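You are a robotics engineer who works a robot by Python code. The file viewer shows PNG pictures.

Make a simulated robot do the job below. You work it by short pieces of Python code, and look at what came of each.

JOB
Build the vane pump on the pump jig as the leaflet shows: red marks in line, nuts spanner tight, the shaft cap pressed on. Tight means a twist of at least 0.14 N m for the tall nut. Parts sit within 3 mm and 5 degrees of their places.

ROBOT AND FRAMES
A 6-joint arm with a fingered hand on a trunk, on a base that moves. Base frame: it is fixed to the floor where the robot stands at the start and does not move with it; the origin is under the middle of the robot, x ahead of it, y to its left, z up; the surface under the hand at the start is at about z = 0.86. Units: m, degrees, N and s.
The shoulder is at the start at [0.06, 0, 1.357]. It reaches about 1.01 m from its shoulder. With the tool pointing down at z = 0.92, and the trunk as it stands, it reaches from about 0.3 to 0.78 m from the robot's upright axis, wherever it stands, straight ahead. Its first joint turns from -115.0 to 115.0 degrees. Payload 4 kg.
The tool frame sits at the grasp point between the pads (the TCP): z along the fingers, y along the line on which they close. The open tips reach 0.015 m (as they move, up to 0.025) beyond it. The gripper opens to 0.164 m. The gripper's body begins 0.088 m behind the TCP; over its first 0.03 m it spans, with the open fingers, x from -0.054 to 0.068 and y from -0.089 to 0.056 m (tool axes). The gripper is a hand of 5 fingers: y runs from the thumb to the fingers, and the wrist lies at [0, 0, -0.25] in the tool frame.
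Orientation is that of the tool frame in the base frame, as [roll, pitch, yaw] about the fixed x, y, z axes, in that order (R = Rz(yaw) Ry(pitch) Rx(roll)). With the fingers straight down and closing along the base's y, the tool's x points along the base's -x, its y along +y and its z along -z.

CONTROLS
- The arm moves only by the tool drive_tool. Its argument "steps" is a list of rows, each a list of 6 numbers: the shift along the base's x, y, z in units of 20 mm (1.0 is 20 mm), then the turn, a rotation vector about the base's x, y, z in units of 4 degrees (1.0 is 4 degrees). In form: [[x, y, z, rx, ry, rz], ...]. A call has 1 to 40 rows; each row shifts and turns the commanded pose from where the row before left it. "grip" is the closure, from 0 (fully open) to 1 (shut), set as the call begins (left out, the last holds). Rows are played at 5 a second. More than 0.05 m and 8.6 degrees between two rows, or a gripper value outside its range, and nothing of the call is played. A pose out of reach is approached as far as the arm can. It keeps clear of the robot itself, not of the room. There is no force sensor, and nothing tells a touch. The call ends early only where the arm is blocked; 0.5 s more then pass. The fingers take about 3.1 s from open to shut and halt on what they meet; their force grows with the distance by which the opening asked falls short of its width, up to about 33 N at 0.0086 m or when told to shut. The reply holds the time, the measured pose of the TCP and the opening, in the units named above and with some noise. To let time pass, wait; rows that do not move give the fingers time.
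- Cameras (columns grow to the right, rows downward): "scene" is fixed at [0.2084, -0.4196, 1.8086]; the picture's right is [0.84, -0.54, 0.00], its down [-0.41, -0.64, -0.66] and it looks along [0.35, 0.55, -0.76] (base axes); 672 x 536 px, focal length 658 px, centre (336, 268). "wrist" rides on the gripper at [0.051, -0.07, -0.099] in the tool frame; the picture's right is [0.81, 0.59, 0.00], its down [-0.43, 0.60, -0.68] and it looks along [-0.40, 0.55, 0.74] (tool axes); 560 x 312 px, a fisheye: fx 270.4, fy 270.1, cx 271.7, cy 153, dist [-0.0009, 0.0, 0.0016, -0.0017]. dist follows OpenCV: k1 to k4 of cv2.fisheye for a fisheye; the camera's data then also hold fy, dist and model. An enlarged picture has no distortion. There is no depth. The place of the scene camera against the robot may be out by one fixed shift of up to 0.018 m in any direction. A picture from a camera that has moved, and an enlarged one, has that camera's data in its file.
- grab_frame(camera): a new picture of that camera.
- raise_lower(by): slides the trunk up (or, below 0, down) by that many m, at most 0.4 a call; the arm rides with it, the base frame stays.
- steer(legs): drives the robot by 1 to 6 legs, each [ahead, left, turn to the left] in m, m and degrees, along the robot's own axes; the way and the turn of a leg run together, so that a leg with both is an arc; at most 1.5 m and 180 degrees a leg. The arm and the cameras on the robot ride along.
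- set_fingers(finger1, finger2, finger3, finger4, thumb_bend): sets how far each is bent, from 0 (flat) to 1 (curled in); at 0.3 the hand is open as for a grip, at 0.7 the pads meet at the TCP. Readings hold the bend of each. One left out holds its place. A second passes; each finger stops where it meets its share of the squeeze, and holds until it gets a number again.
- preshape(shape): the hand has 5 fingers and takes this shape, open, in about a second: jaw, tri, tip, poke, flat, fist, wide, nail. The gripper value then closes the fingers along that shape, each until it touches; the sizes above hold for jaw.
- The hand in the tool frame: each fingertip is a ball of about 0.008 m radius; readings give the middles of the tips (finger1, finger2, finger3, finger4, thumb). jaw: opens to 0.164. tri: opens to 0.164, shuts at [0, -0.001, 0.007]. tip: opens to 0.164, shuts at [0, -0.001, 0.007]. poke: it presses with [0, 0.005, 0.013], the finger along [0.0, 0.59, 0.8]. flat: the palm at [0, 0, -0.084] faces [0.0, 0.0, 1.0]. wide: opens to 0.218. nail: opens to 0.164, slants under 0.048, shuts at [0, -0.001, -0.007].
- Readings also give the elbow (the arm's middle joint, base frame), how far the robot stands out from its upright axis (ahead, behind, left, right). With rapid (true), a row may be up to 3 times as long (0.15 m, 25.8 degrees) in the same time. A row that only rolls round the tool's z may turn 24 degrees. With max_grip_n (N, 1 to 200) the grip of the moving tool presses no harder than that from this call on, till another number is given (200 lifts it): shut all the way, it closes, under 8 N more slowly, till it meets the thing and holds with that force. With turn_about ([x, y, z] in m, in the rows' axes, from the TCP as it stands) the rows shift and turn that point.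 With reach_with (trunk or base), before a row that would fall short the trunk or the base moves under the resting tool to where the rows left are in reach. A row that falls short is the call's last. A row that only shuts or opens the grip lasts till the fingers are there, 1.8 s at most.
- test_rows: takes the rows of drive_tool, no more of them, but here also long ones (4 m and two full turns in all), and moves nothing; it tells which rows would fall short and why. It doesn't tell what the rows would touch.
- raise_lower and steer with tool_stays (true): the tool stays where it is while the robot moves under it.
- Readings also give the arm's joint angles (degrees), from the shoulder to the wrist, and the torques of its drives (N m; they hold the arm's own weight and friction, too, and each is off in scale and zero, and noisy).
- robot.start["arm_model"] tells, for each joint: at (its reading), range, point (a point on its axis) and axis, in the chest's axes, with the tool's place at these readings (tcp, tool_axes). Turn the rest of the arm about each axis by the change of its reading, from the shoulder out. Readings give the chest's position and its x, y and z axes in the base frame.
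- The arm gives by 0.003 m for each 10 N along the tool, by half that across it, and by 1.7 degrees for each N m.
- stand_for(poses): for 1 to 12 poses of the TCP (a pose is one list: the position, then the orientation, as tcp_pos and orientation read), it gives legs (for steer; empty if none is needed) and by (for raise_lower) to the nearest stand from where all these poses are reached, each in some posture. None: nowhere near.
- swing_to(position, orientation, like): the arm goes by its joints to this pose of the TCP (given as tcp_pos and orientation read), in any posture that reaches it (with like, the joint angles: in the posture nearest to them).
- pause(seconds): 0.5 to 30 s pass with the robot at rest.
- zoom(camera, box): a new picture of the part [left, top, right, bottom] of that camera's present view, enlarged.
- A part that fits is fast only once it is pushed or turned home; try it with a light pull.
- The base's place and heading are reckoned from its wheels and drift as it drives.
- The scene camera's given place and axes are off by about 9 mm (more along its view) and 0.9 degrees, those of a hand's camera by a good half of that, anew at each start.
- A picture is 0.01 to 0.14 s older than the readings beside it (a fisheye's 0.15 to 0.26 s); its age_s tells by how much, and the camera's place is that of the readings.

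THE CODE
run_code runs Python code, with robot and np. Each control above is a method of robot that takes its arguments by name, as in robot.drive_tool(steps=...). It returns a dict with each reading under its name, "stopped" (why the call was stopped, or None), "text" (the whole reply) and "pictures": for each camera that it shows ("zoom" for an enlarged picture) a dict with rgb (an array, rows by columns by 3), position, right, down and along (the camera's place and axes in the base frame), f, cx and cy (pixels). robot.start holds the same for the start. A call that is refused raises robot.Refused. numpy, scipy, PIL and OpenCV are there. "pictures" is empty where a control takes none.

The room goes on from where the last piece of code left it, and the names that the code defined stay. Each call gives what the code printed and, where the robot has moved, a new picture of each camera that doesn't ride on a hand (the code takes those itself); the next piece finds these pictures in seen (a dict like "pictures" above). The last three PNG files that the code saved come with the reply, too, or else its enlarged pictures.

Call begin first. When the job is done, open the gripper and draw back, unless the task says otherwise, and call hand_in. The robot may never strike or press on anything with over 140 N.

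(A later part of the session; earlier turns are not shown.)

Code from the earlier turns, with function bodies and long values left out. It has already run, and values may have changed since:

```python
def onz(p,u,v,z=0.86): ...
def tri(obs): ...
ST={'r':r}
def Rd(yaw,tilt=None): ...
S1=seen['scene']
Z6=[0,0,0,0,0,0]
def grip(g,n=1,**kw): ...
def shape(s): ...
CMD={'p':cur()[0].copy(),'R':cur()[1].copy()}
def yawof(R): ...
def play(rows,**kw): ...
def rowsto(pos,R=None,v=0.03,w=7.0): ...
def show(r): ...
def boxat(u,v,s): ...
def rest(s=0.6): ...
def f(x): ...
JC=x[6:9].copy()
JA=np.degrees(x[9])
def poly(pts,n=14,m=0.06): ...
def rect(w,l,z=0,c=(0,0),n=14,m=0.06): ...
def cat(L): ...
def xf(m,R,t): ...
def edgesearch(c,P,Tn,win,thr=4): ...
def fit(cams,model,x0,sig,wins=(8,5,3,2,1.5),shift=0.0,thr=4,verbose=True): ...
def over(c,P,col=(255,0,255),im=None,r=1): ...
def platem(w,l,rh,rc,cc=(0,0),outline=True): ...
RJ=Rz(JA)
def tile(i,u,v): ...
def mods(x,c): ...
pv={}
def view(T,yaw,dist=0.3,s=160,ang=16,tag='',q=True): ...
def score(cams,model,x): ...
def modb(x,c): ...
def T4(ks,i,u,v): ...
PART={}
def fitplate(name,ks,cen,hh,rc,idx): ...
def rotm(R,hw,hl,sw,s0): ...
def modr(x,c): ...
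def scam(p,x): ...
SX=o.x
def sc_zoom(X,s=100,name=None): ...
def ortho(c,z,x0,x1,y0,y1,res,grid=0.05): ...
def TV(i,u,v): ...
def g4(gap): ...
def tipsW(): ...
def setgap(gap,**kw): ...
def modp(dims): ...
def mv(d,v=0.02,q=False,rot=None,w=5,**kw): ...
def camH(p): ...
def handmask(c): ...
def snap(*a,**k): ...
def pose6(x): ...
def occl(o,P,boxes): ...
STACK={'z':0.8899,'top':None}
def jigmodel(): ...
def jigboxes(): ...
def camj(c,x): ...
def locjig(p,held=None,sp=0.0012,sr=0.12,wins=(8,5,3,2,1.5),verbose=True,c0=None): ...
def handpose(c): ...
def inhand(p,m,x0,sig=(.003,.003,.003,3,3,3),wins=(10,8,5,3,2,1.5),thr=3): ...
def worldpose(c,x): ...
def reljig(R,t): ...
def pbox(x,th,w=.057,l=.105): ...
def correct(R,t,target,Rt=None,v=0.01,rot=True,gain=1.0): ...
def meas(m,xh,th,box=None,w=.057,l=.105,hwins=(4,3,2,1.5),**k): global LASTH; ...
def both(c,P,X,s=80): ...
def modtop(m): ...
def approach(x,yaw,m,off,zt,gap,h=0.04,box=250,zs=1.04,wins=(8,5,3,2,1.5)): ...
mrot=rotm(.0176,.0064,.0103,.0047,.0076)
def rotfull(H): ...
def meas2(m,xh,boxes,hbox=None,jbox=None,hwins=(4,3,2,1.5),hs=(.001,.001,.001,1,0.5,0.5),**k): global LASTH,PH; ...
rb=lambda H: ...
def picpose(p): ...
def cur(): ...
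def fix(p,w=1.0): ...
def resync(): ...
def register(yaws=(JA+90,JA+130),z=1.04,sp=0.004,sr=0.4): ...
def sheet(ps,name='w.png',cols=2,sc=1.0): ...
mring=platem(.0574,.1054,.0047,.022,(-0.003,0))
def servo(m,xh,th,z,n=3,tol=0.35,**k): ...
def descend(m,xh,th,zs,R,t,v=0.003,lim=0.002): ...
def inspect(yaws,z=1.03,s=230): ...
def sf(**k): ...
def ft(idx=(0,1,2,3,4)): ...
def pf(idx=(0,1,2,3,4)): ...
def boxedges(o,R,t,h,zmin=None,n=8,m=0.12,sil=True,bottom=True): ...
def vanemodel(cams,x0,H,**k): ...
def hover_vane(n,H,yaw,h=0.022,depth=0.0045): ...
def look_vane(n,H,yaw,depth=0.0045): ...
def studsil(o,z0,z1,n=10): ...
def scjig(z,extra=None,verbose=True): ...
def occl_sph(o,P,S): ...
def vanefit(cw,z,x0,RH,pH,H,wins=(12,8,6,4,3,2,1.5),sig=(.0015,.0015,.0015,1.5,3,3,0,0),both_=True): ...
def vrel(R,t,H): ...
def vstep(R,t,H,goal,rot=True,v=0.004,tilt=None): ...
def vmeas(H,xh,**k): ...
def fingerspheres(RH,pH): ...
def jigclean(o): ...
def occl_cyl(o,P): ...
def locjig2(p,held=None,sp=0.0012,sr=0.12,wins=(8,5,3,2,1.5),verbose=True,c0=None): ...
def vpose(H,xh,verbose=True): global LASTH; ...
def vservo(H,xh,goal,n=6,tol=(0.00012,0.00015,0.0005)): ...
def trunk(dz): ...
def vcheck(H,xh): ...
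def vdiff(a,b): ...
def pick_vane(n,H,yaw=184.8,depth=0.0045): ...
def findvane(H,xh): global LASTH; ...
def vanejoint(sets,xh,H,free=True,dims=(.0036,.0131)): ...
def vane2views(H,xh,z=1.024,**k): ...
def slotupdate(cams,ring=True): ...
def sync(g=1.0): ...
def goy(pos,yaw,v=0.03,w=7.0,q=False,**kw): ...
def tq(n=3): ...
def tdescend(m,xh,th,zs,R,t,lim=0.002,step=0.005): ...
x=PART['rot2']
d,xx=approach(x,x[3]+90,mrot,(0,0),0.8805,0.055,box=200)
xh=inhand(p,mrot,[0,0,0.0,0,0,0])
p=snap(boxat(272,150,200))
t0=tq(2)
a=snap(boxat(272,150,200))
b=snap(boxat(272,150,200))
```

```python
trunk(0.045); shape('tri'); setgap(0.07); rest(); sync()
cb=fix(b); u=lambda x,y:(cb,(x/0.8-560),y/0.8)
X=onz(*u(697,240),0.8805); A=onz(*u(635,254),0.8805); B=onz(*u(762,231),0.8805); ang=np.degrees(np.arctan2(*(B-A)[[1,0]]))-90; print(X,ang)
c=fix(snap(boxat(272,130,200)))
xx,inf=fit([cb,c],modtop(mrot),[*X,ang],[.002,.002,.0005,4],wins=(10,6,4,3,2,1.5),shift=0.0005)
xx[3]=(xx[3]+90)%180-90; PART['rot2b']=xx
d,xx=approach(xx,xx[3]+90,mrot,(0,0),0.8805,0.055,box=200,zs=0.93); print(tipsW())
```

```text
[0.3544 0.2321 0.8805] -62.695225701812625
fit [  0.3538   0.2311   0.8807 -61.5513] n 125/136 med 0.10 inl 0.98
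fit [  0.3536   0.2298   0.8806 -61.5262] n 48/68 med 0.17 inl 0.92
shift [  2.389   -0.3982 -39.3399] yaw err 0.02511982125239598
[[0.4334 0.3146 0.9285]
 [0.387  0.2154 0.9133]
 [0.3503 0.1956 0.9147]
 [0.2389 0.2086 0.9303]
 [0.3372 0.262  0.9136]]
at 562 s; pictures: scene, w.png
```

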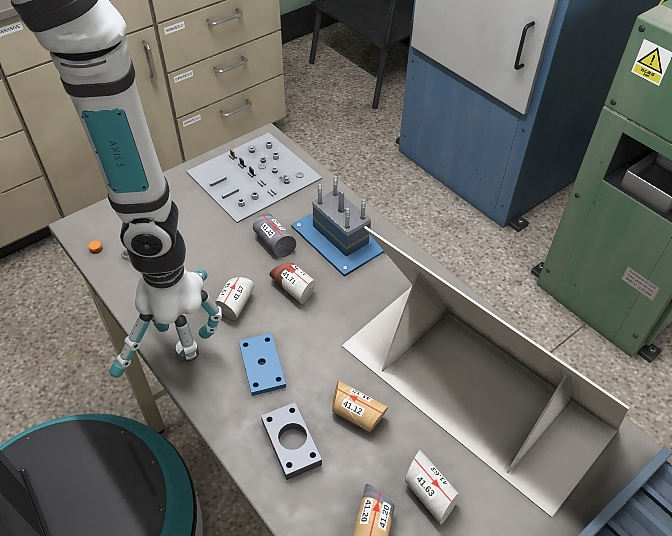

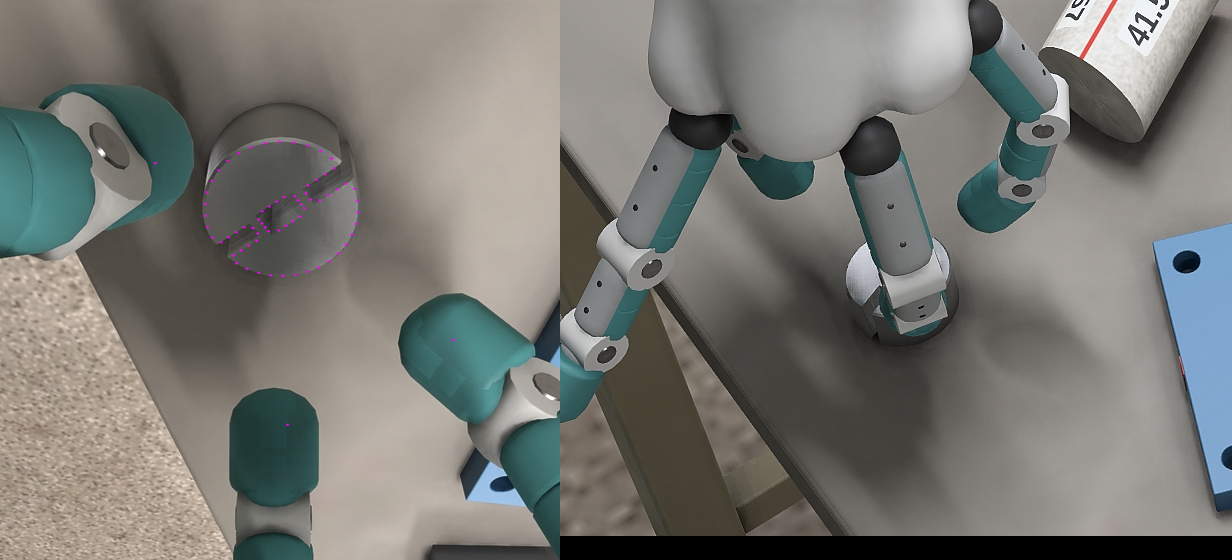

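```python
sync(); mv(d-[0,0,0.001],v=0.008); r=grip(1.0,n=6,max_grip_n=15); r=rest(0.8); pf()
mv([0,0,0.06],v=0.008); r=rest(); pf()
p=snap(boxat(272,130,170)); xh=inhand(p,mrot,[0,0,0.001,0,0,0])
assert abs(xh[:3]).max()<0.003
mv([0,0,1.05-CMD['p'][2]],q=True); goy([0.55,0.33,1.05],70,q=True); goy([JC[0],JC[1],1.02],JA+90,v=0.02,q=True)
xh,c,R,t=meas2(mrot,xh,rb(.020))
correct(R,t,[0,0,0.025]); xh,c,R,t=meas2(mrot,xh,rb(.020))
for it in range(4):
    d,a=reljig(R,t)
    if np.hypot(*d[:2])<0.0004: break
    mv(RJ@np.array([-d[0],-d[1],0.025-d[2]])*0.8,rot=[0,0,-a[2]*0.5],q=True); xh,c,R,t=meas2(mrot,xh,rb(.020))
both(c,xf(mrot,R,t)[0],JC+[0,0,0.01],70)
```

```text
t 563.5 p [0.3572, 0.232, 0.8799] o [-179.9, 0.2, 28.2] gap 0.0554 res [ 1.5 -0.9  0.9  0.1  0.  -0. ] J7 32.3 
bend [0.26, 0.64, 0.62, 0.27, 0.61] [ 90.  -28.9   5.6] [13.6 17.   5.6] [-13.4  18.9   6.4] [-90.  -29.    4.9] [  0.3 -24.1   5.8]
t 569.2 p [0.3562, 0.2335, 0.9415] o [-180.0, 0.2, 28.2] gap 0.0343 res [ 0.5  0.6  2.5 -0.   0.   0. ] J7 32.5 
bend [0.26, 0.64, 0.62, 0.27, 0.61] [ 90.  -28.9   5.6] [13.6 17.   5.6] [-13.4  18.9   6.4] [-90.  -29.    4.9] [  0.3 -24.1   5.8]
in hand mm [-1.7  -1.3   1.15] deg [0.03 0.06 0.11] n 56/68 med 0.24 inl 0.88 sd [0.08 0.07 0.13] [0.15 0.17 0.21]
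in hand mm [-1.99 -1.29  1.71] deg [ 0.11  0.76 -0.06] n 50/68 med 0.24 inl 0.82 sd [0.17 0.13 0.25] [0.17 0.22 0.24]
jig d(mm) [-0.29  0.54  0.71] deg [-0.05 -0.08 -0.01] n 104/169 med 0.26 inl 0.77 sd [0.07 0.06 0.1 ]
  REL mm [-0.81 -1.77 42.36] deg [ 0.86 -0.13  0.09]  hand-CMD [ 1.2 -0.4  1.6] tq [-26.29, -9.42, -0.14]
in hand mm [-2.21 -1.14  2.03] deg [0.3  1.04 0.14] n 49/68 med 0.18 inl 0.82 sd [0.17 0.13 0.25] [0.17 0.23 0.25]
jig d(mm) [-1.14  0.96  1.98] deg [-0.06 -0.16 -0.11] n 123/186 med 0.27 inl 0.76 sd [0.05 0.04 0.07]
  REL mm [-0.91  1.02 24.51] deg [0.2  0.33 0.28]  hand-CMD [0.4 0.4 0.7] tq [-25.87, -9.49, -0.05]
in hand mm [-2.22 -1.12  2.06] deg [0.36 1.14 0.15] n 48/68 med 0.20 inl 0.83 sd [0.16 0.13 0.24] [0.16 0.22 0.24]
jig d(mm) [-0.85  1.11  0.59] deg [-0.07 -0.08 -0.04] n 114/178 med 0.24 inl 0.80 sd [0.05 0.04 0.07]
  REL mm [-0.59 -0.34 25.44] deg [0.31 0.33 0.31]  hand-CMD [ 0.1 -0.2  1.3] tq [-25.91, -9.57, -0.07]
in hand mm [-1.79 -1.13  1.66] deg [0.46 0.59 0.03] n 50/68 med 0.22 inl 0.84 sd [0.12 0.1  0.18] [0.16 0.22 0.22]
jig d(mm) [-0.75  0.48  1.27] deg [-0.18 -0.2  -0.09] n 123/184 med 0.26 inl 0.78 sd [0.05 0.04 0.07]
  REL mm [ 0.27  0.69 24.52] deg [-0.26  0.28 -0.07]  hand-CMD [0.  0.6 1.1] tq [-26.04, -9.59, -0.08]
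in hand mm [-1.73 -1.2   1.57] deg [0.28 0.31 0.11] n 51/68 med 0.25 inl 0.82 sd [0.13 0.1  0.19] [0.16 0.21 0.22]
jig d(mm) [-0.43  0.58  0.34] deg [-0.06 -0.11 -0.01] n 115/180 med 0.26 inl 0.76 sd [0.05 0.04 0.07]
  REL mm [ 0.56  0.04 25.11] deg [-0.55  0.37 -0.26]  hand-CMD [0.5 0.6 1.4] tq [-26.22, -9.52, -0.07]
in hand mm [-1.68 -1.23  1.49] deg [0.27 0.28 0.1 ] n 49/68 med 0.13 inl 0.86 sd [0.11 0.09 0.17] [0.15 0.2  0.2 ]
jig d(mm) [-0.5   0.55  0.3 ] deg [-0.06 -0.12  0.  ] n 116/180 med 0.24 inl 0.78 sd [0.05 0.04 0.07]
  REL mm [ 0.54 -0.01 25.  ] deg [-0.59  0.35 -0.26]  hand-CMD [0.8 0.6 1.4] tq [-25.9, -9.65, -0.08]
at 582 s; pictures: scene, w.png
```

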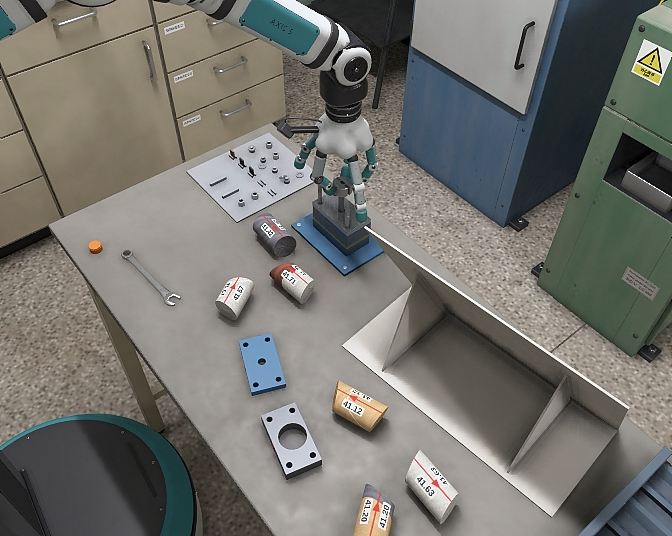

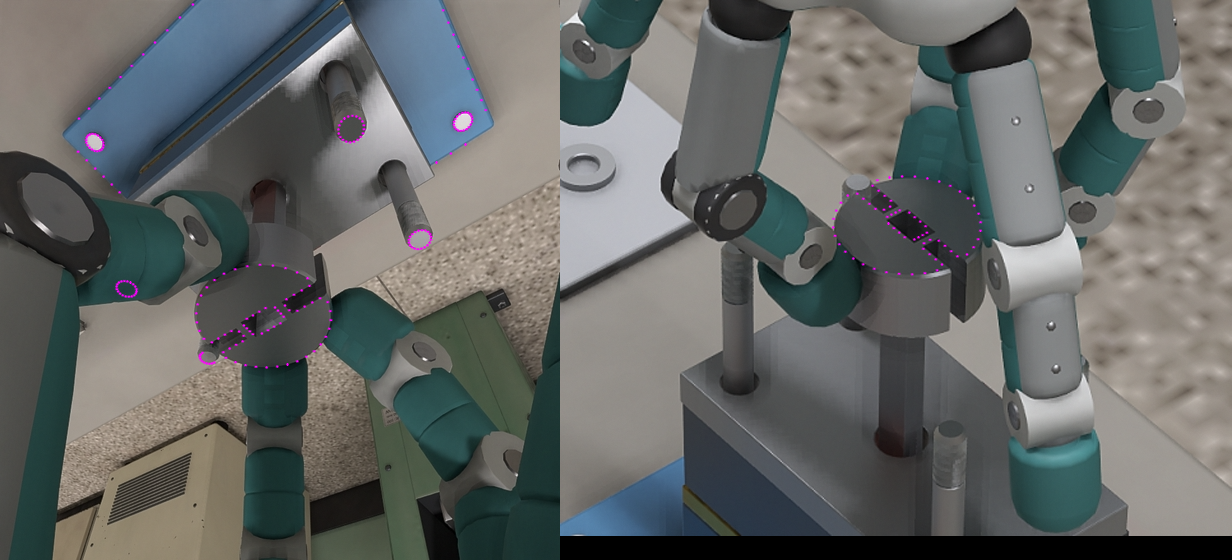

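```python
z0=xh[2]
for n,dz in ((4,-0.0025),(3,-0.006),(3,-0.006)):
    for i in range(n): trunk(dz)
    xh,c,R,t=meas2(mrot,xh,rb(.020))
    if abs(xh[2]-z0)>0.0015: print('HALT'); break
both(c,xf(mrot,R,t)[0],JC+[0,0,-0.02],70)
```

```text
in hand mm [-1.84 -1.24  1.5 ] deg [0.67 0.92 0.09] n 43/68 med 0.16 inl 0.93 sd [0.12 0.1  0.17] [0.16 0.2  0.2 ]
jig d(mm) [-0.85  0.35  1.03] deg [-0.1  -0.03 -0.07] n 134/189 med 0.32 inl 0.77 sd [0.04 0.04 0.06]
  REL mm [-0.04  0.21 15.1 ] deg [0.11 0.48 0.18]  hand-CMD [0.4 0.8 1.5] tq [-25.93, -10.41, -0.79]
in hand mm [-2.26 -1.09  1.56] deg [ 0.86  1.05 -0.48] n 40/68 med 0.13 inl 0.90 sd [0.09 0.09 0.15] [0.15 0.19 0.19]
jig d(mm) [-0.75  0.96  0.13] deg [-0.07 -0.04  0.04] n 157/205 med 0.41 inl 0.68 sd [0.03 0.03 0.05]
  REL mm [-0.33  0.35 -3.2 ] deg [ 0.26 -0.12  0.33]  hand-CMD [0.5 0.8 1.2] tq [-27.16, -10.94, -0.66]
in hand mm [-2.53 -1.25  1.66] deg [ 0.63  1.38 -0.59] n 38/68 med 0.09 inl 0.95 sd [0.09 0.09 0.15] [0.15 0.2  0.19]
jig d(mm) [-0.71  0.51  0.43] deg [-0.09 -0.09 -0.08] n 118/205 med 0.44 inl 0.69 sd [0.04 0.02 0.05]
  REL mm [ -0.24   0.29 -20.19] deg [ 0.55 -0.2   0.09]  hand-CMD [0.9 1.  2.1] tq [-26.15, -10.78, -1.05]
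at 591 s; pictures: scene, w.png
```

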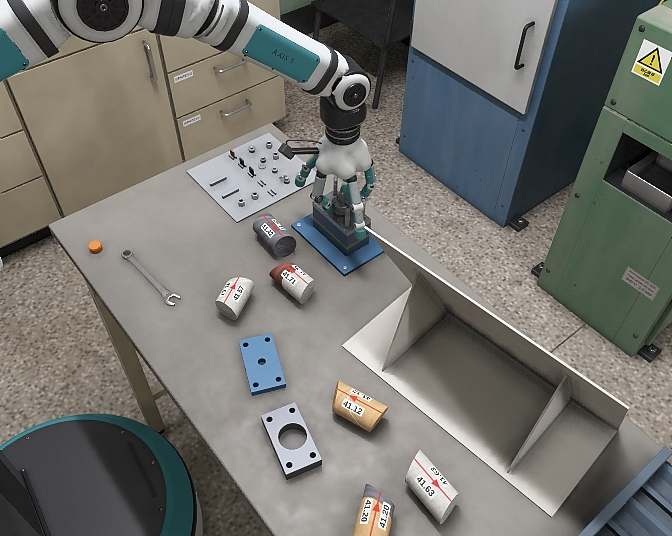

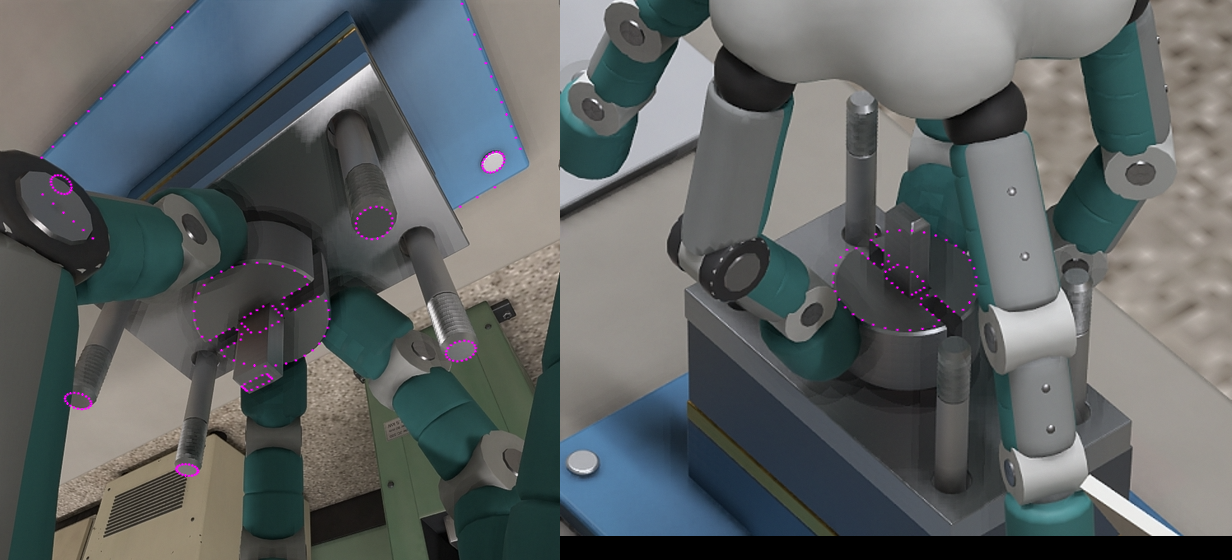

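```python
trunk(-0.0025); trunk(-0.0025); print(tq(1))
setgap(0.052); rest(); trunk(0.051); mv([0,0,0.04],v=0.015,q=True); rest(); s1=sc_zoom(JC-[0,0,0.04],70,'a.png')
def curyaw():
    J=ST['r']['joint angles']; y=yawof(CMD['R']); e=90-J[6]-J[0]; return y+360*np.round((e-y)/360)
def goy(pos,yaw,v=0.03,w=7.0,q=False,**kw):
    sync(0.7); y0=curyaw(); dy=yaw-y0
    if abs(dy)>150: play(rowsto((np.array(pos)+CMD['p'])/2,Rd(y0+dy/2),v,w),**kw)
    r=play(rowsto(pos,Rd(yaw),v,w),**kw)
    if not q: show(r)
    return r
goy([0.5,0.32,1.05],30,q=True); goy([0.42,0.12,1.04],-60,q=True)
x=PART['ring2']; d,xx=approach(x,x[3]+90,mring,(-0.005,0),0.8815,0.076,h=0.045,box=290); print(ST['r']['joint angles'],tipsW())
```

```text
[  1.23 -25.27   0.35 -10.67   0.16  -1.1    0.23]
fit [   0.4147   -0.0081    0.8795 -189.5592] n 171/188 med 0.22 inl 0.94
shift [ -0.4898  -2.6476 -43.9263] yaw err -0.1343129111893404
[49.4, 57.0, 0.0, 95.9, -0.2, 27.0, 140.1] [[ 0.4269 -0.1186  0.9328]
 [ 0.3686 -0.0268  0.9201]
 [ 0.3779  0.0266  0.9196]
 [ 0.4654  0.0997  0.9371]
 [ 0.4562 -0.0128  0.9196]]
at 609 s; pictures: scene, a.png, w.png
```

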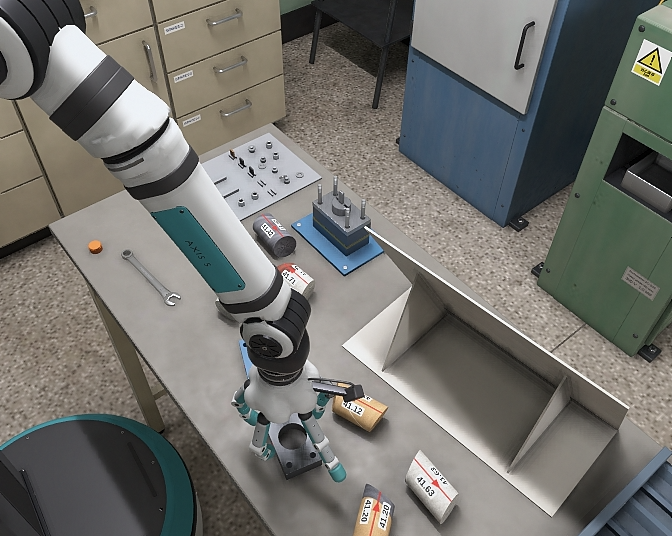

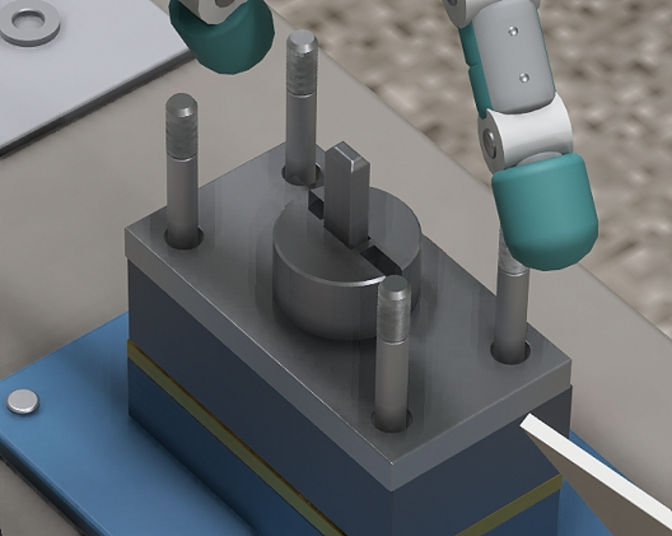

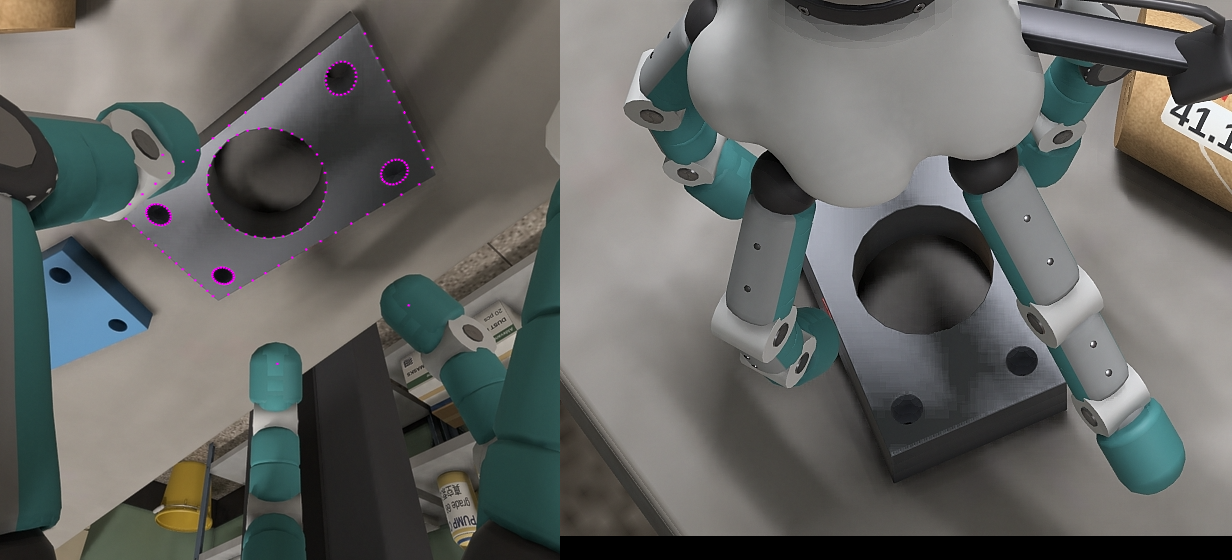

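```python
cS=scam(S1,SX)
for uv in [(368,485),(392,497),(362,495)]: print(onz(cS,*uv,0.895),onz(cS,*uv,0.875))
print(tri([T4('b',3,987,967),T4('b',0,226,473)]),tri([T4('b',3,1000,1010),T4('b',0,222,510)]))
r=sf(finger1=0.22); pf(); print(tipsW())
sheet([pv['b4']['rgb'][280:,280:]])
```

```text
[ 0.465  -0.1394  0.895 ] [ 0.4706 -0.1332  0.875 ]
[ 0.4831 -0.1725  0.895 ] [ 0.4891 -0.167   0.875 ]
[ 0.4494 -0.1465  0.895 ] [ 0.4546 -0.1404  0.875 ]
(array([ 0.4768, -0.1672,  0.8435]), [0.0017, 0.0017]) (array([ 0.4808, -0.1881,  0.884 ]), [0.0014, 0.0014])
bend [0.19, 0.52, 0.51, 0.0, 0.52] [ 97.7 -31.8  -0.5] [27.9 37.6  6.4] [-26.3  37.2   6.9] [-112.7  -37.2  -10.6] [ -0.2 -46.5   6.9]
[[ 0.4256 -0.107   0.927 ]
 [ 0.3686 -0.0268  0.9201]
 [ 0.3779  0.0266  0.9196]
 [ 0.4654  0.0997  0.9371]
 [ 0.4562 -0.0128  0.9196]]
at 610 s; pictures: scene, w.png
```

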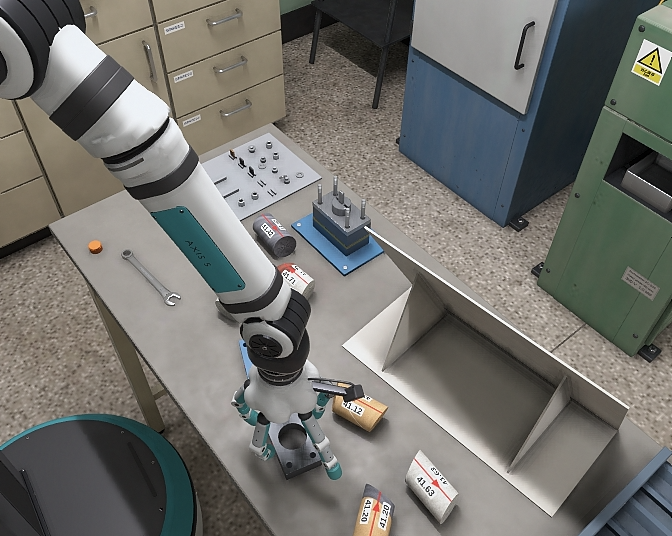

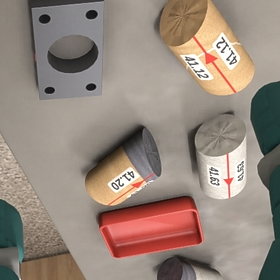

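```python
sync(); mv(d,v=0.008); r=grip(1.0,n=6,max_grip_n=22); r=rest(0.8); print(r['finger_gap']); pf()
mv([0,0,0.05],v=0.006,q=True); r=rest(); pf()
p=snap(boxat(272,140,290)); xh=inhand(p,mring,[-0.006,0,-0.001,0,0,0])
assert np.abs(xh[3:]).max()<3 and abs(xh[2]+0.001)<0.003
mv([0,0,1.04-CMD['p'][2]],v=0.02,q=True)
goy([0.45,0.2,1.04],-30,v=0.02,w=6,q=True); goy([0.58,0.33,1.04],JA+90,v=0.02,w=6,q=True)
goy([JC[0]+0.006,JC[1],1.028],JA+90,v=0.015,q=True)
xh,c,R,t=servo(mring,xh,.020,0.026,n=3,tol=0.5)
both(c,xf(mring,R,t)[0],JC+[0,0,0.0],90)
```

```text
t 611.7 p [0.4099, -0.0073, 0.8824] o [-179.9, -0.2, -99.2] gap 0.0818 res [-1.2 -0.8  0.2 -0.  -0.  -0. ] J7 139.8 
0.061
bend [0.17, 0.58, 0.58, 0.25, 0.54] [100.1 -32.   -0.6] [18.9 28.   5.7] [-19.7  27.5   5.9] [-92.1 -29.4   4.2] [ -0.1 -39.9   6.4]
bend [0.17, 0.58, 0.58, 0.27, 0.54] [100.1 -32.   -0.6] [19.7 26.5  6.4] [-18.3  27.2   4.9] [-89.6 -28.6   5.4] [  0.  -41.2   5.8]
in hand mm [-7.42  0.18 -1.24] deg [ 0.34  0.96 -0.26] n 177/188 med 0.24 inl 0.88 sd [0.03 0.02 0.05] [0.03 0.06 0.08]
in hand mm [-8.28  0.04 -2.02] deg [ 0.18  0.57 -0.14] n 168/188 med 0.24 inl 0.82 sd [0.03 0.02 0.06] [0.04 0.06 0.07]
jig d(mm) [ 0.44  0.25 -0.03] deg [ 0.04 -0.04 -0.09] n 63/108 med 0.25 inl 0.76 sd [0.33 0.34 0.14]
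  REL mm [-2.2  -0.11 44.44] deg [ 0.63 -0.21 -0.23]  hand-CMD [ 0.1  0.3 -0.6] tq [-29.48, -11.26, -0.11]
in hand mm [-8.3   0.06 -2.03] deg [ 0.18  0.61 -0.13] n 165/188 med 0.25 inl 0.84 sd [0.03 0.02 0.06] [0.04 0.07 0.07]
jig d(mm) [-0.58  1.43 -0.42] deg [ 0.07 -0.02 -0.08] n 63/108 med 0.20 inl 0.79 sd [0.29 0.3  0.13]
  REL mm [-0.07  0.78 25.55] deg [ 0.02 -0.16  0.3 ]  hand-CMD [-0.1  1.1 -1. ] tq [-29.32, -11.04, -0.01]
in hand mm [-8.29  0.06 -2.01] deg [ 0.19  0.61 -0.12] n 164/188 med 0.23 inl 0.83 sd [0.03 0.02 0.06] [0.04 0.07 0.07]
jig d(mm) [ 0.08  1.41 -0.77] deg [ 0.07 -0.02 -0.11] n 62/108 med 0.23 inl 0.76 sd [0.29 0.3  0.13]
  REL mm [ 0.51  0.23 25.28] deg [ 0.02 -0.12  0.29]  hand-CMD [ 0.4  1.4 -1.8] tq [-29.16, -11.32, -0.03]
in hand mm [-8.2   0.07 -2.08] deg [ 0.16  0.38 -0.06] n 169/188 med 0.23 inl 0.82 sd [0.03 0.02 0.06] [0.04 0.07 0.07]
jig d(mm) [-0.29  1.34  0.36] deg [ 0.08 -0.02 -0.1 ] n 63/108 med 0.25 inl 0.79 sd [0.29 0.3  0.13]
  REL mm [ 0.36  0.5  26.35] deg [-0.31  0.68 -0.23]  hand-CMD [ 0.7  1.9 -1.4] tq [-29.09, -11.36, -0.02]
at 634 s; pictures: scene, w.png
```

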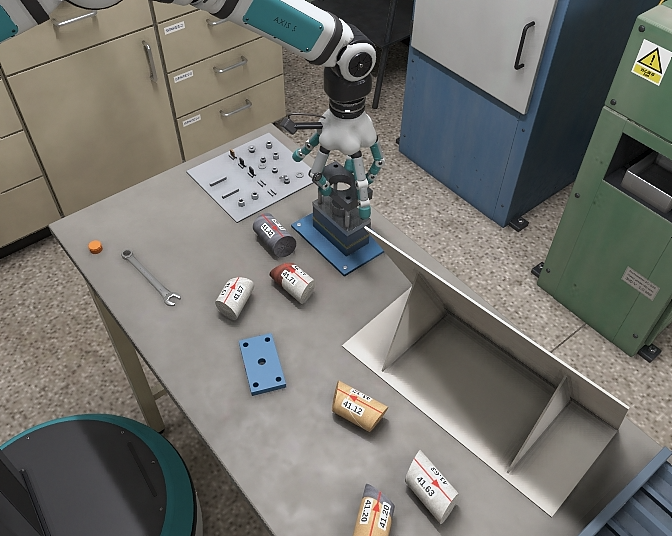

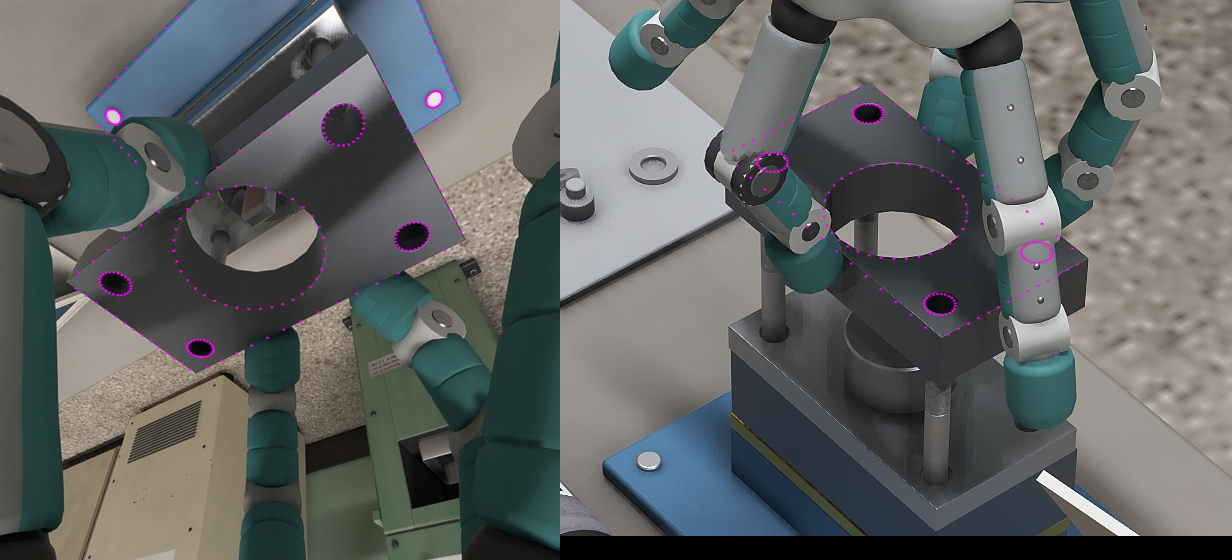

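```python
xh,c,R,t=tdescend(mring,xh,.020,[0.014,-0.002,-0.010,-0.023],R,t)
both(c,xf(mring,R,t)[0],JC+[0,0,-0.02],90)
```

```text
in hand mm [-8.12  0.03 -2.16] deg [0.1  0.27 0.11] n 169/188 med 0.29 inl 0.84 sd [0.03 0.03 0.06] [0.04 0.07 0.08]
jig d(mm) [-0.67  1.09 -0.22] deg [ 0.06 -0.01 -0.16] n 58/108 med 0.18 inl 0.83 sd [0.27 0.27 0.12]
  REL mm [-0.31  0.22 14.06] deg [-0.37  0.75 -0.27]  hand-CMD [-0.   1.6 -1.3] tq [-29.31, -11.34, -0.01]
in hand mm [-8.14  0.14 -2.16] deg [ 0.09  0.01 -0.1 ] n 167/188 med 0.36 inl 0.78 sd [0.04 0.02 0.06] [0.04 0.07 0.09]
jig d(mm) [-0.55  0.74 -1.7 ] deg [-0.01  0.04 -0.  ] n 96/164 med 0.32 inl 0.68 sd [0.06 0.03 0.1 ]
  REL mm [ 0.43  0.87 -2.43] deg [-0.8   0.6  -0.15]  hand-CMD [ 0.7  2.2 -1.7] tq [-29.35, -11.33, 0.0]
in hand mm [-8.15  0.17 -2.06] deg [ 0.22  0.2  -0.08] n 161/188 med 0.31 inl 0.71 sd [0.03 0.02 0.06] [0.04 0.07 0.09]
jig d(mm) [ 0.6  -0.4   0.34] deg [-0.08  0.1   0.03] n 130/204 med 0.45 inl 0.69 sd [0.03 0.03 0.05]
  REL mm [ 0.62  0.42 -9.71] deg [-0.61  0.75 -0.1 ]  hand-CMD [ 0.9  1.8 -1.5] tq [-29.32, -11.56, -0.04]
in hand mm [-8.16  0.05 -2.1 ] deg [0.11 0.2  0.1 ] n 148/188 med 0.36 inl 0.78 sd [0.04 0.02 0.06] [0.04 0.07 0.1 ]
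jig d(mm) [-0.89  0.52 -0.26] deg [-0.1   0.07  0.06] n 122/204 med 0.35 inl 0.79 sd [0.03 0.02 0.04]
  REL mm [  0.32   0.51 -22.55] deg [-0.62  0.87 -0.25]  hand-CMD [ 0.6  1.9 -1. ] tq [-29.48, -11.23, -0.03]
at 645 s; pictures: scene, w.png
```

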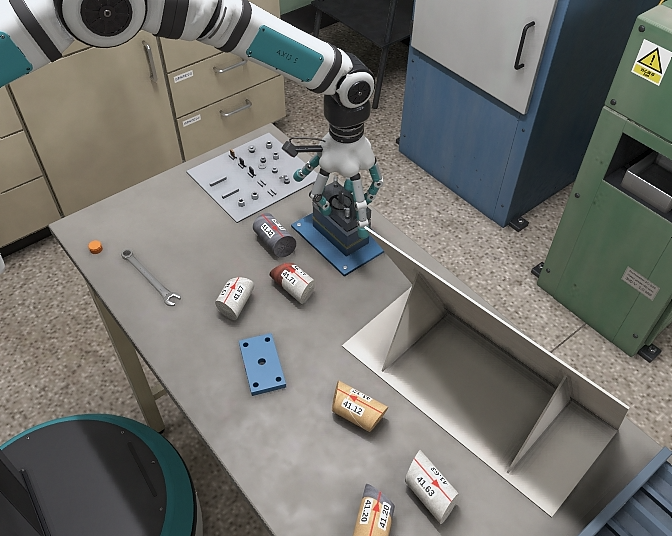

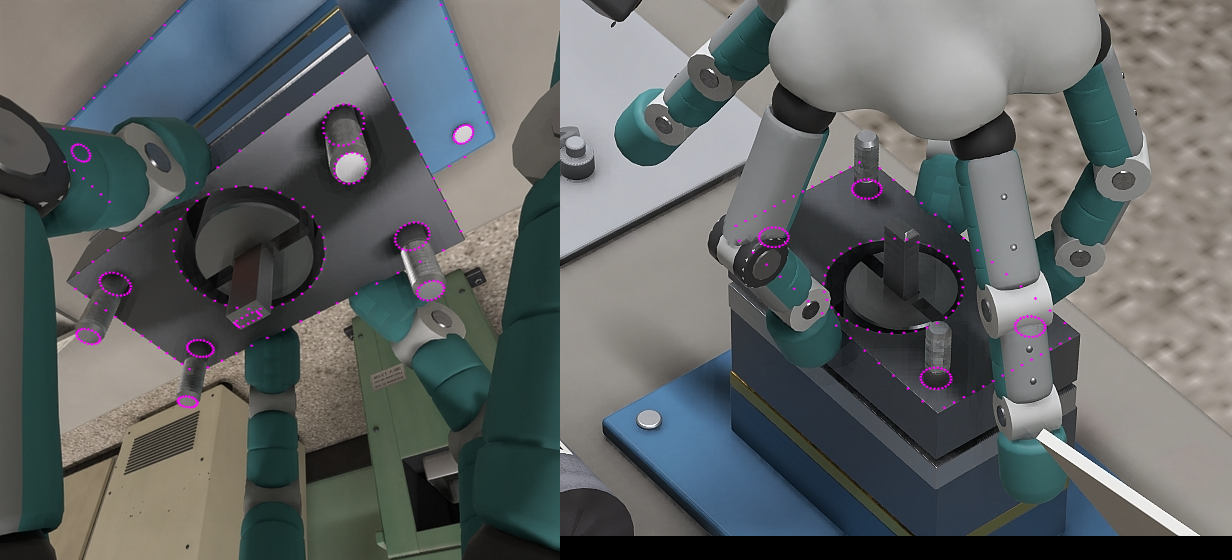

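```python
trunk(-0.0025); print(tq(1)); setgap(0.08); rest(); trunk(0.051); mv([0,0,0.035],v=0.015,q=True); STACK['z']=0.956
cs=inspect([JA+90,JA+36,JA+150],z=1.04); cs=[locjig2(c,c0=c,sp=0.0007,sr=0.2,wins=(3,2,1.5)) for c in cs]
xr,inf=fit(cs,modtop(mring),[JC[0],JC[1],0.956,JA],[.001,.001,.002,1],wins=(5,4,3,2,1.5))
xx,inf=fit(cs,modr,[JC[0],JC[1],0.9555,JA,.0178,.0064,.0103,.0047,.0076],[.001,.001,.002,2,0,0,0,.0005,.0005],wins=(4,3,2,1.5))
SLOT=dict(x=xx.copy(),ring=xr.copy()); slotupdate(cs); print(ST['r']['trunk travel left (down, up)'])
sheet([over(c,np.vstack([modr(xx,c)[0],modtop(mring)(xr,c)[0]]),r=0.6) for c in cs],cols=3,sc=0.8)
```

```text
[  0.55 -27.83   0.16 -10.48   0.31  -0.07   0.25]
jig d(mm) [-0.45 -0.66 -0.09] deg [-0.19 -0.16 -0.02] n 121/205 med 0.46 inl 0.68 sd [0.08 0.06 0.09]
jig d(mm) [-0.07  1.17  0.55] deg [-0.1   0.   -0.07] n 162/237 med 0.34 inl 0.76 sd [0.05 0.05 0.09]
jig d(mm) [0.24 2.07 2.03] deg [-0.08  0.09  0.06] n 119/205 med 0.41 inl 0.73 sd [0.07 0.05 0.08]
jig2 d(mm) [ 0.22 -0.16 -0.12] deg [0.14 0.06 0.14] [(24, 0.51), (94, 0.38), (107, 0.38)] sd [0.07 0.05 0.06]
jig2 d(mm) [ 0.05 -0.14  0.17] deg [ 0.08  0.02 -0.07] [(45, 0.34), (111, 0.33), (110, 0.48)] sd [0.05 0.04 0.07]
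jig2 d(mm) [ 0.09 -0.15 -0.29] deg [ 0.13 -0.13  0.09] [(24, 0.36), (95, 0.29), (80, 0.71)] sd [0.06 0.06 0.07]
fit [0.7259 0.3148 0.9565 4.72  ] n 437/564 med 0.42 inl 0.78
fit [0.726  0.3141 0.9561 4.7264 0.0178 0.0064 0.0103 0.0047 0.0075] n 152/204 med 0.24 inl 0.89
rotor [  0.3   -0.26 -24.82] -0.11 152 0.89 ring [  0.27   0.41 -24.43] -0.12 bore in rotor frame [-3.03  0.67  0.39]
[-0.886, 0.104]
at 659 s; pictures: scene, w.png
```

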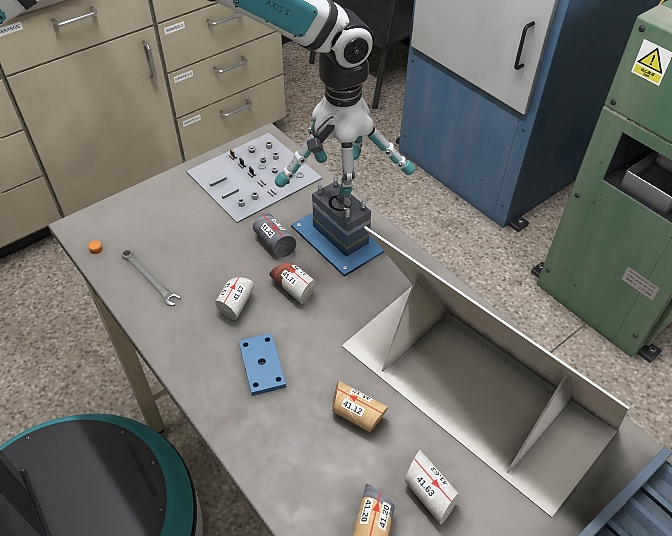

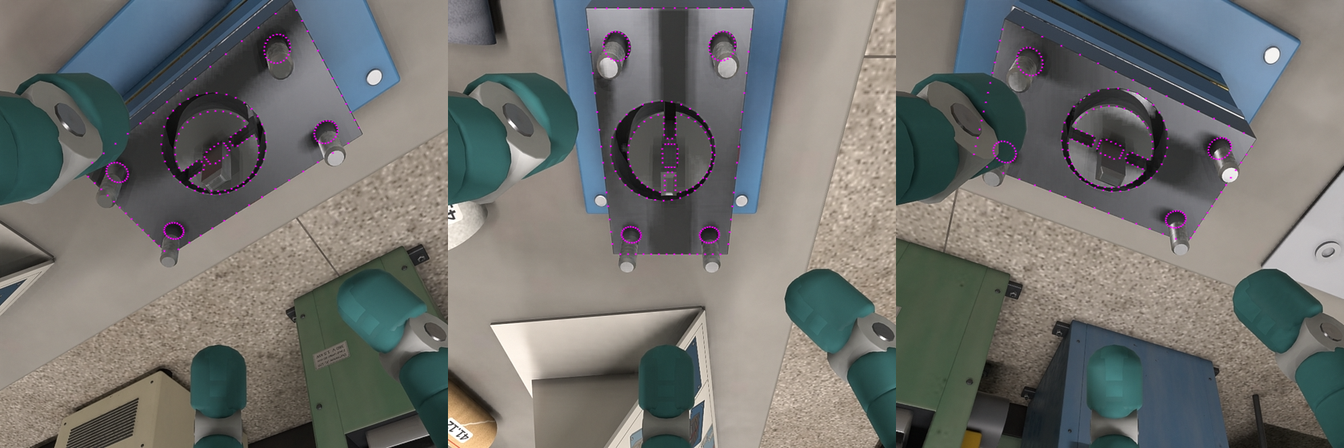

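```python
PART['v4']=PART['v3']+np.r_[PART['v2'][:2]-PART['v1'][:2],np.zeros(6)]
H=.0192
goy([0.68,0.5,1.04],184.8,q=True)
pick_vane('v3',.019,depth=0.002)
```

```text
bend [0.43, 0.18, 0.19, 0.44, 0.3] [ 56.4 -18.   16. ] [61.6 84.5 -4.3] [-61.6  85.4  -4. ] [-55.8 -18.4  13. ] [   0.2 -100.     2.1]
fit [ 0.6686  0.5704  0.8827  4.6325 -0.076  -0.1167  0.0035  0.0131] n 42/43 med 0.10 inl 0.93
shift [  0.7388  -0.7181 -22.0451]
fit [0.6684 0.5704 0.8836 5.164  0.0317 0.0222 0.0035 0.0131] n 42/43 med 0.17 inl 0.93
shift [-0.2725  0.1771 -0.958 ]
bend [0.71, 0.04, 0.07, 0.7, 0.27] [ 6.8 -3.3  5.6] [-8.6 -2.4  6.1]
t 674.0 p [0.667, 0.5754, 0.9169] o [179.7, -0.2, -175.0] gap 0.0864 res [-1.4  0.4  0.1  0.3  0.2  0.1] J7 -79.7 
bend [0.71, 0.04, 0.07, 0.7, 0.27] [ 6.8 -3.3  5.6] [-8.6 -2.4  6.1]
at 675 s; pictures: scene, w.png
```

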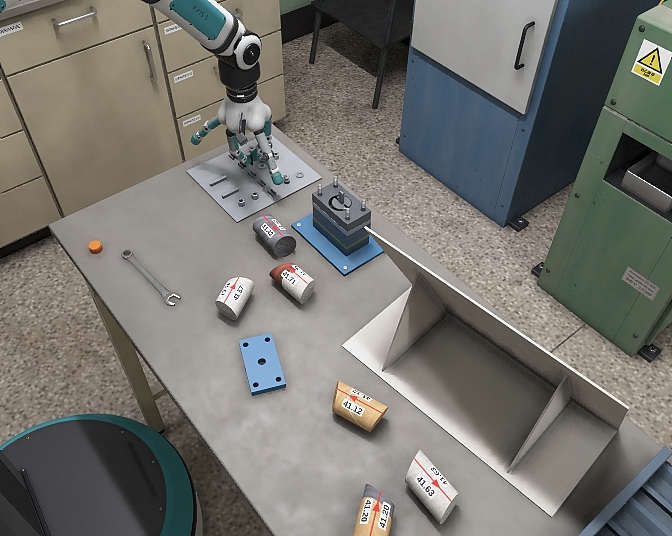

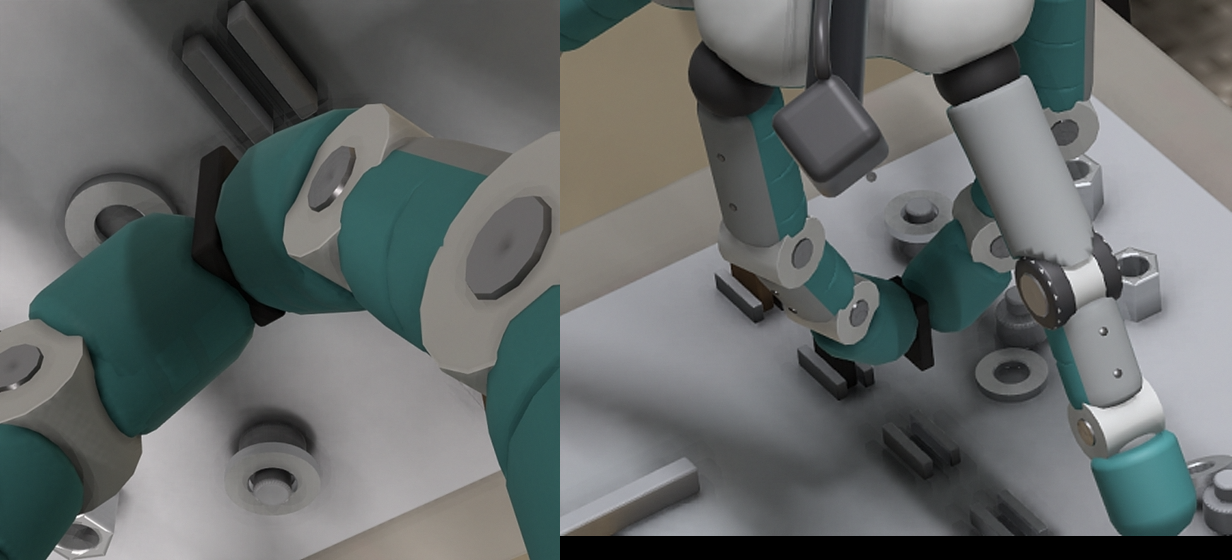

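```python
mv([0,0,1.04-CMD['p'][2]],q=True); goy([JC[0],JC[1],1.04],140,v=0.02,q=True)
xh=np.array([-0.0038,-0.0003,-0.002,89,0,0])
sets=vane2views(H,xh,z=1.016); x=vanejoint(sets,xh,H); x=vanejoint(sets,x[:6],H)
```

```text
joint [-3.81 -0.3  -1.93] [88.97  1.03 -0.96] [ 3.57 13.05 19.13] n 171/198 med 0.18 inl 0.89 cam shifts [array([ 0.03, -0.1 ,  0.04]), array([-0.16,  0.08, -0.03]), array([-0.11,  0.03,  0.09]), array([ 0.02, -0.12, -0.1 ])]
joint [-3.81 -0.3  -1.94] [88.97  1.05 -0.98] [ 3.57 13.05 19.13] n 170/197 med 0.18 inl 0.89 cam shifts [array([ 0.03, -0.1 ,  0.04]), array([-0.16,  0.08, -0.03]), array([-0.11,  0.03,  0.09]), array([ 0.02, -0.12, -0.1 ])]
at 689 s; pictures: scene, w.png
```

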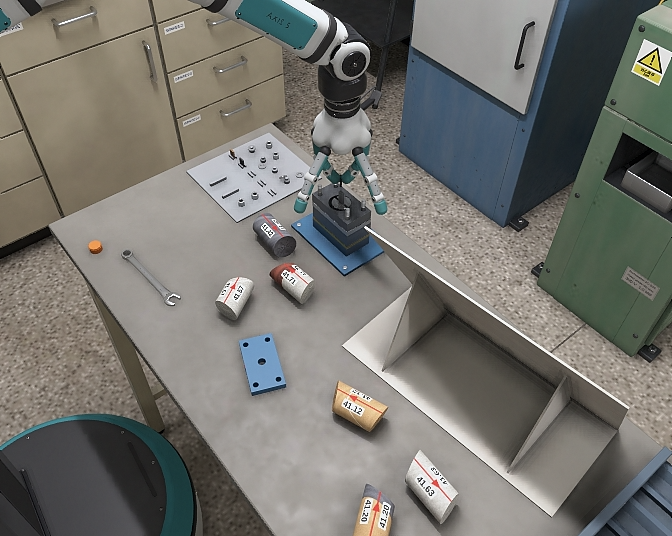

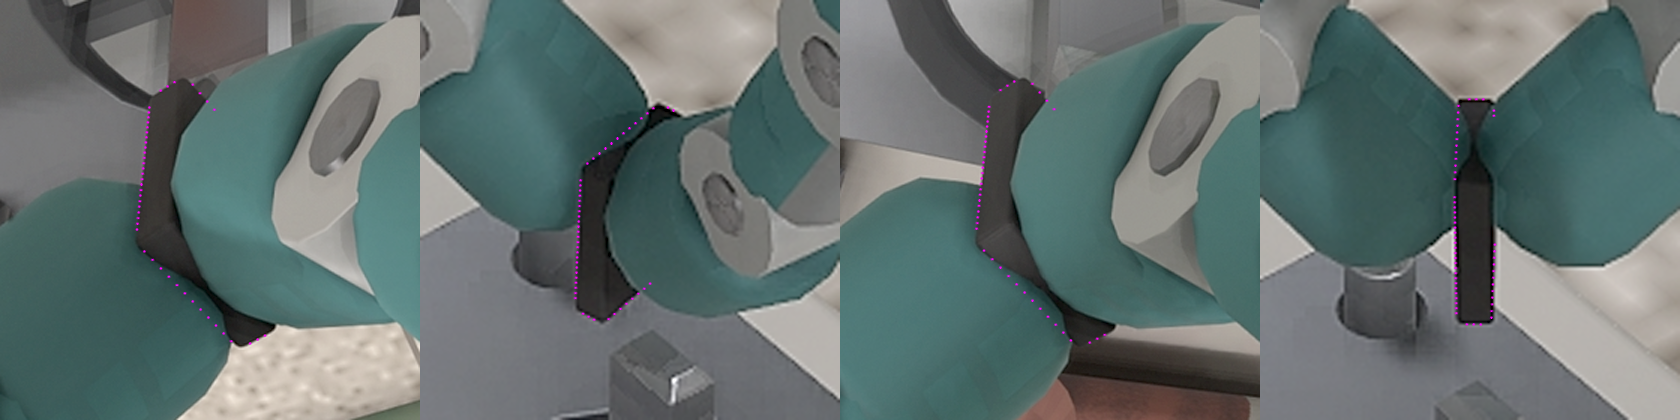

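```python
xh=x[:6].copy(); tp=JC+RJ@np.array([0,0.0105,0])
goy([tp[0],tp[1],1.02],JA,q=True)
R,t,d,a=vpose(H,xh); vstep(R,t,H,[0,0.0148,0.035]); R,t,d,a=vpose(H,xh)
vstep(R,t,H,[0,0.0148,0.010],rot=False,v=0.005); R,t,d,a=vpose(H,xh)
vstep(R,t,H,[0,0.0148,0.003])
R,t,d=vservo(H,xh,np.array([0,0.0148,0.002]),n=10,tol=(0.00016,0.00025,0.001))
ref=snap(boxat(272,125,130)); cw=vcheck(H,xh)
sheet([over(cw,modr(SLOT['x'],cw)[0],r=0.7,im=(255*(cw['rgb']/255.)**0.6).astype(np.uint8)),over(ST['cj'],ST['cj']['vis'],r=0.6)])
```

```text
BOTTOM mm [-1.44 16.81 41.77] deg [ 1.14 -0.75 -0.87] tq [-24.88, -9.36, -0.12]
  BOTTOM mm [-0.3  14.21 35.58] deg [ 0.32 -0.1   0.16] tq [-25.37, -9.2, -0.08]
  BOTTOM mm [-0.1  15.87  9.79] deg [ 0.32 -0.11  0.14] tq [-25.37, -8.83, -0.09]
  BOTTOM mm [-0.67 14.22  3.  ] deg [-0.41 -0.07  0.15] tq [-25.36, -9.17, -0.14]
  BOTTOM mm [ 0.66 14.64  1.9 ] deg [-0.41 -0.05  0.12] tq [-25.29, -8.83, -0.13]
  BOTTOM mm [ 0.73 14.63  1.54] deg [-0.4  -0.03  0.09] tq [-25.45, -9.08, -0.08]
  BOTTOM mm [-0.78 14.67  2.51] deg [-0.42 -0.04  0.09] tq [-25.26, -9.14, -0.1]
  BOTTOM mm [ 0.34 15.22  1.46] deg [-0.41 -0.09  0.17] tq [-25.36, -9.32, -0.09]
  BOTTOM mm [ 0.93 14.79  2.34] deg [-0.41 -0.06  0.1 ] tq [-25.16, -8.92, -0.15]
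  BOTTOM mm [-0.72 15.06  1.56] deg [-0.42 -0.04  0.1 ] tq [-25.53, -8.63, -0.14]
  BOTTOM mm [-0.14 14.77  2.57] deg [-0.41 -0.05  0.12] tq [-25.32, -9.16, -0.14]
at 703 s; pictures: scene, w.png
```

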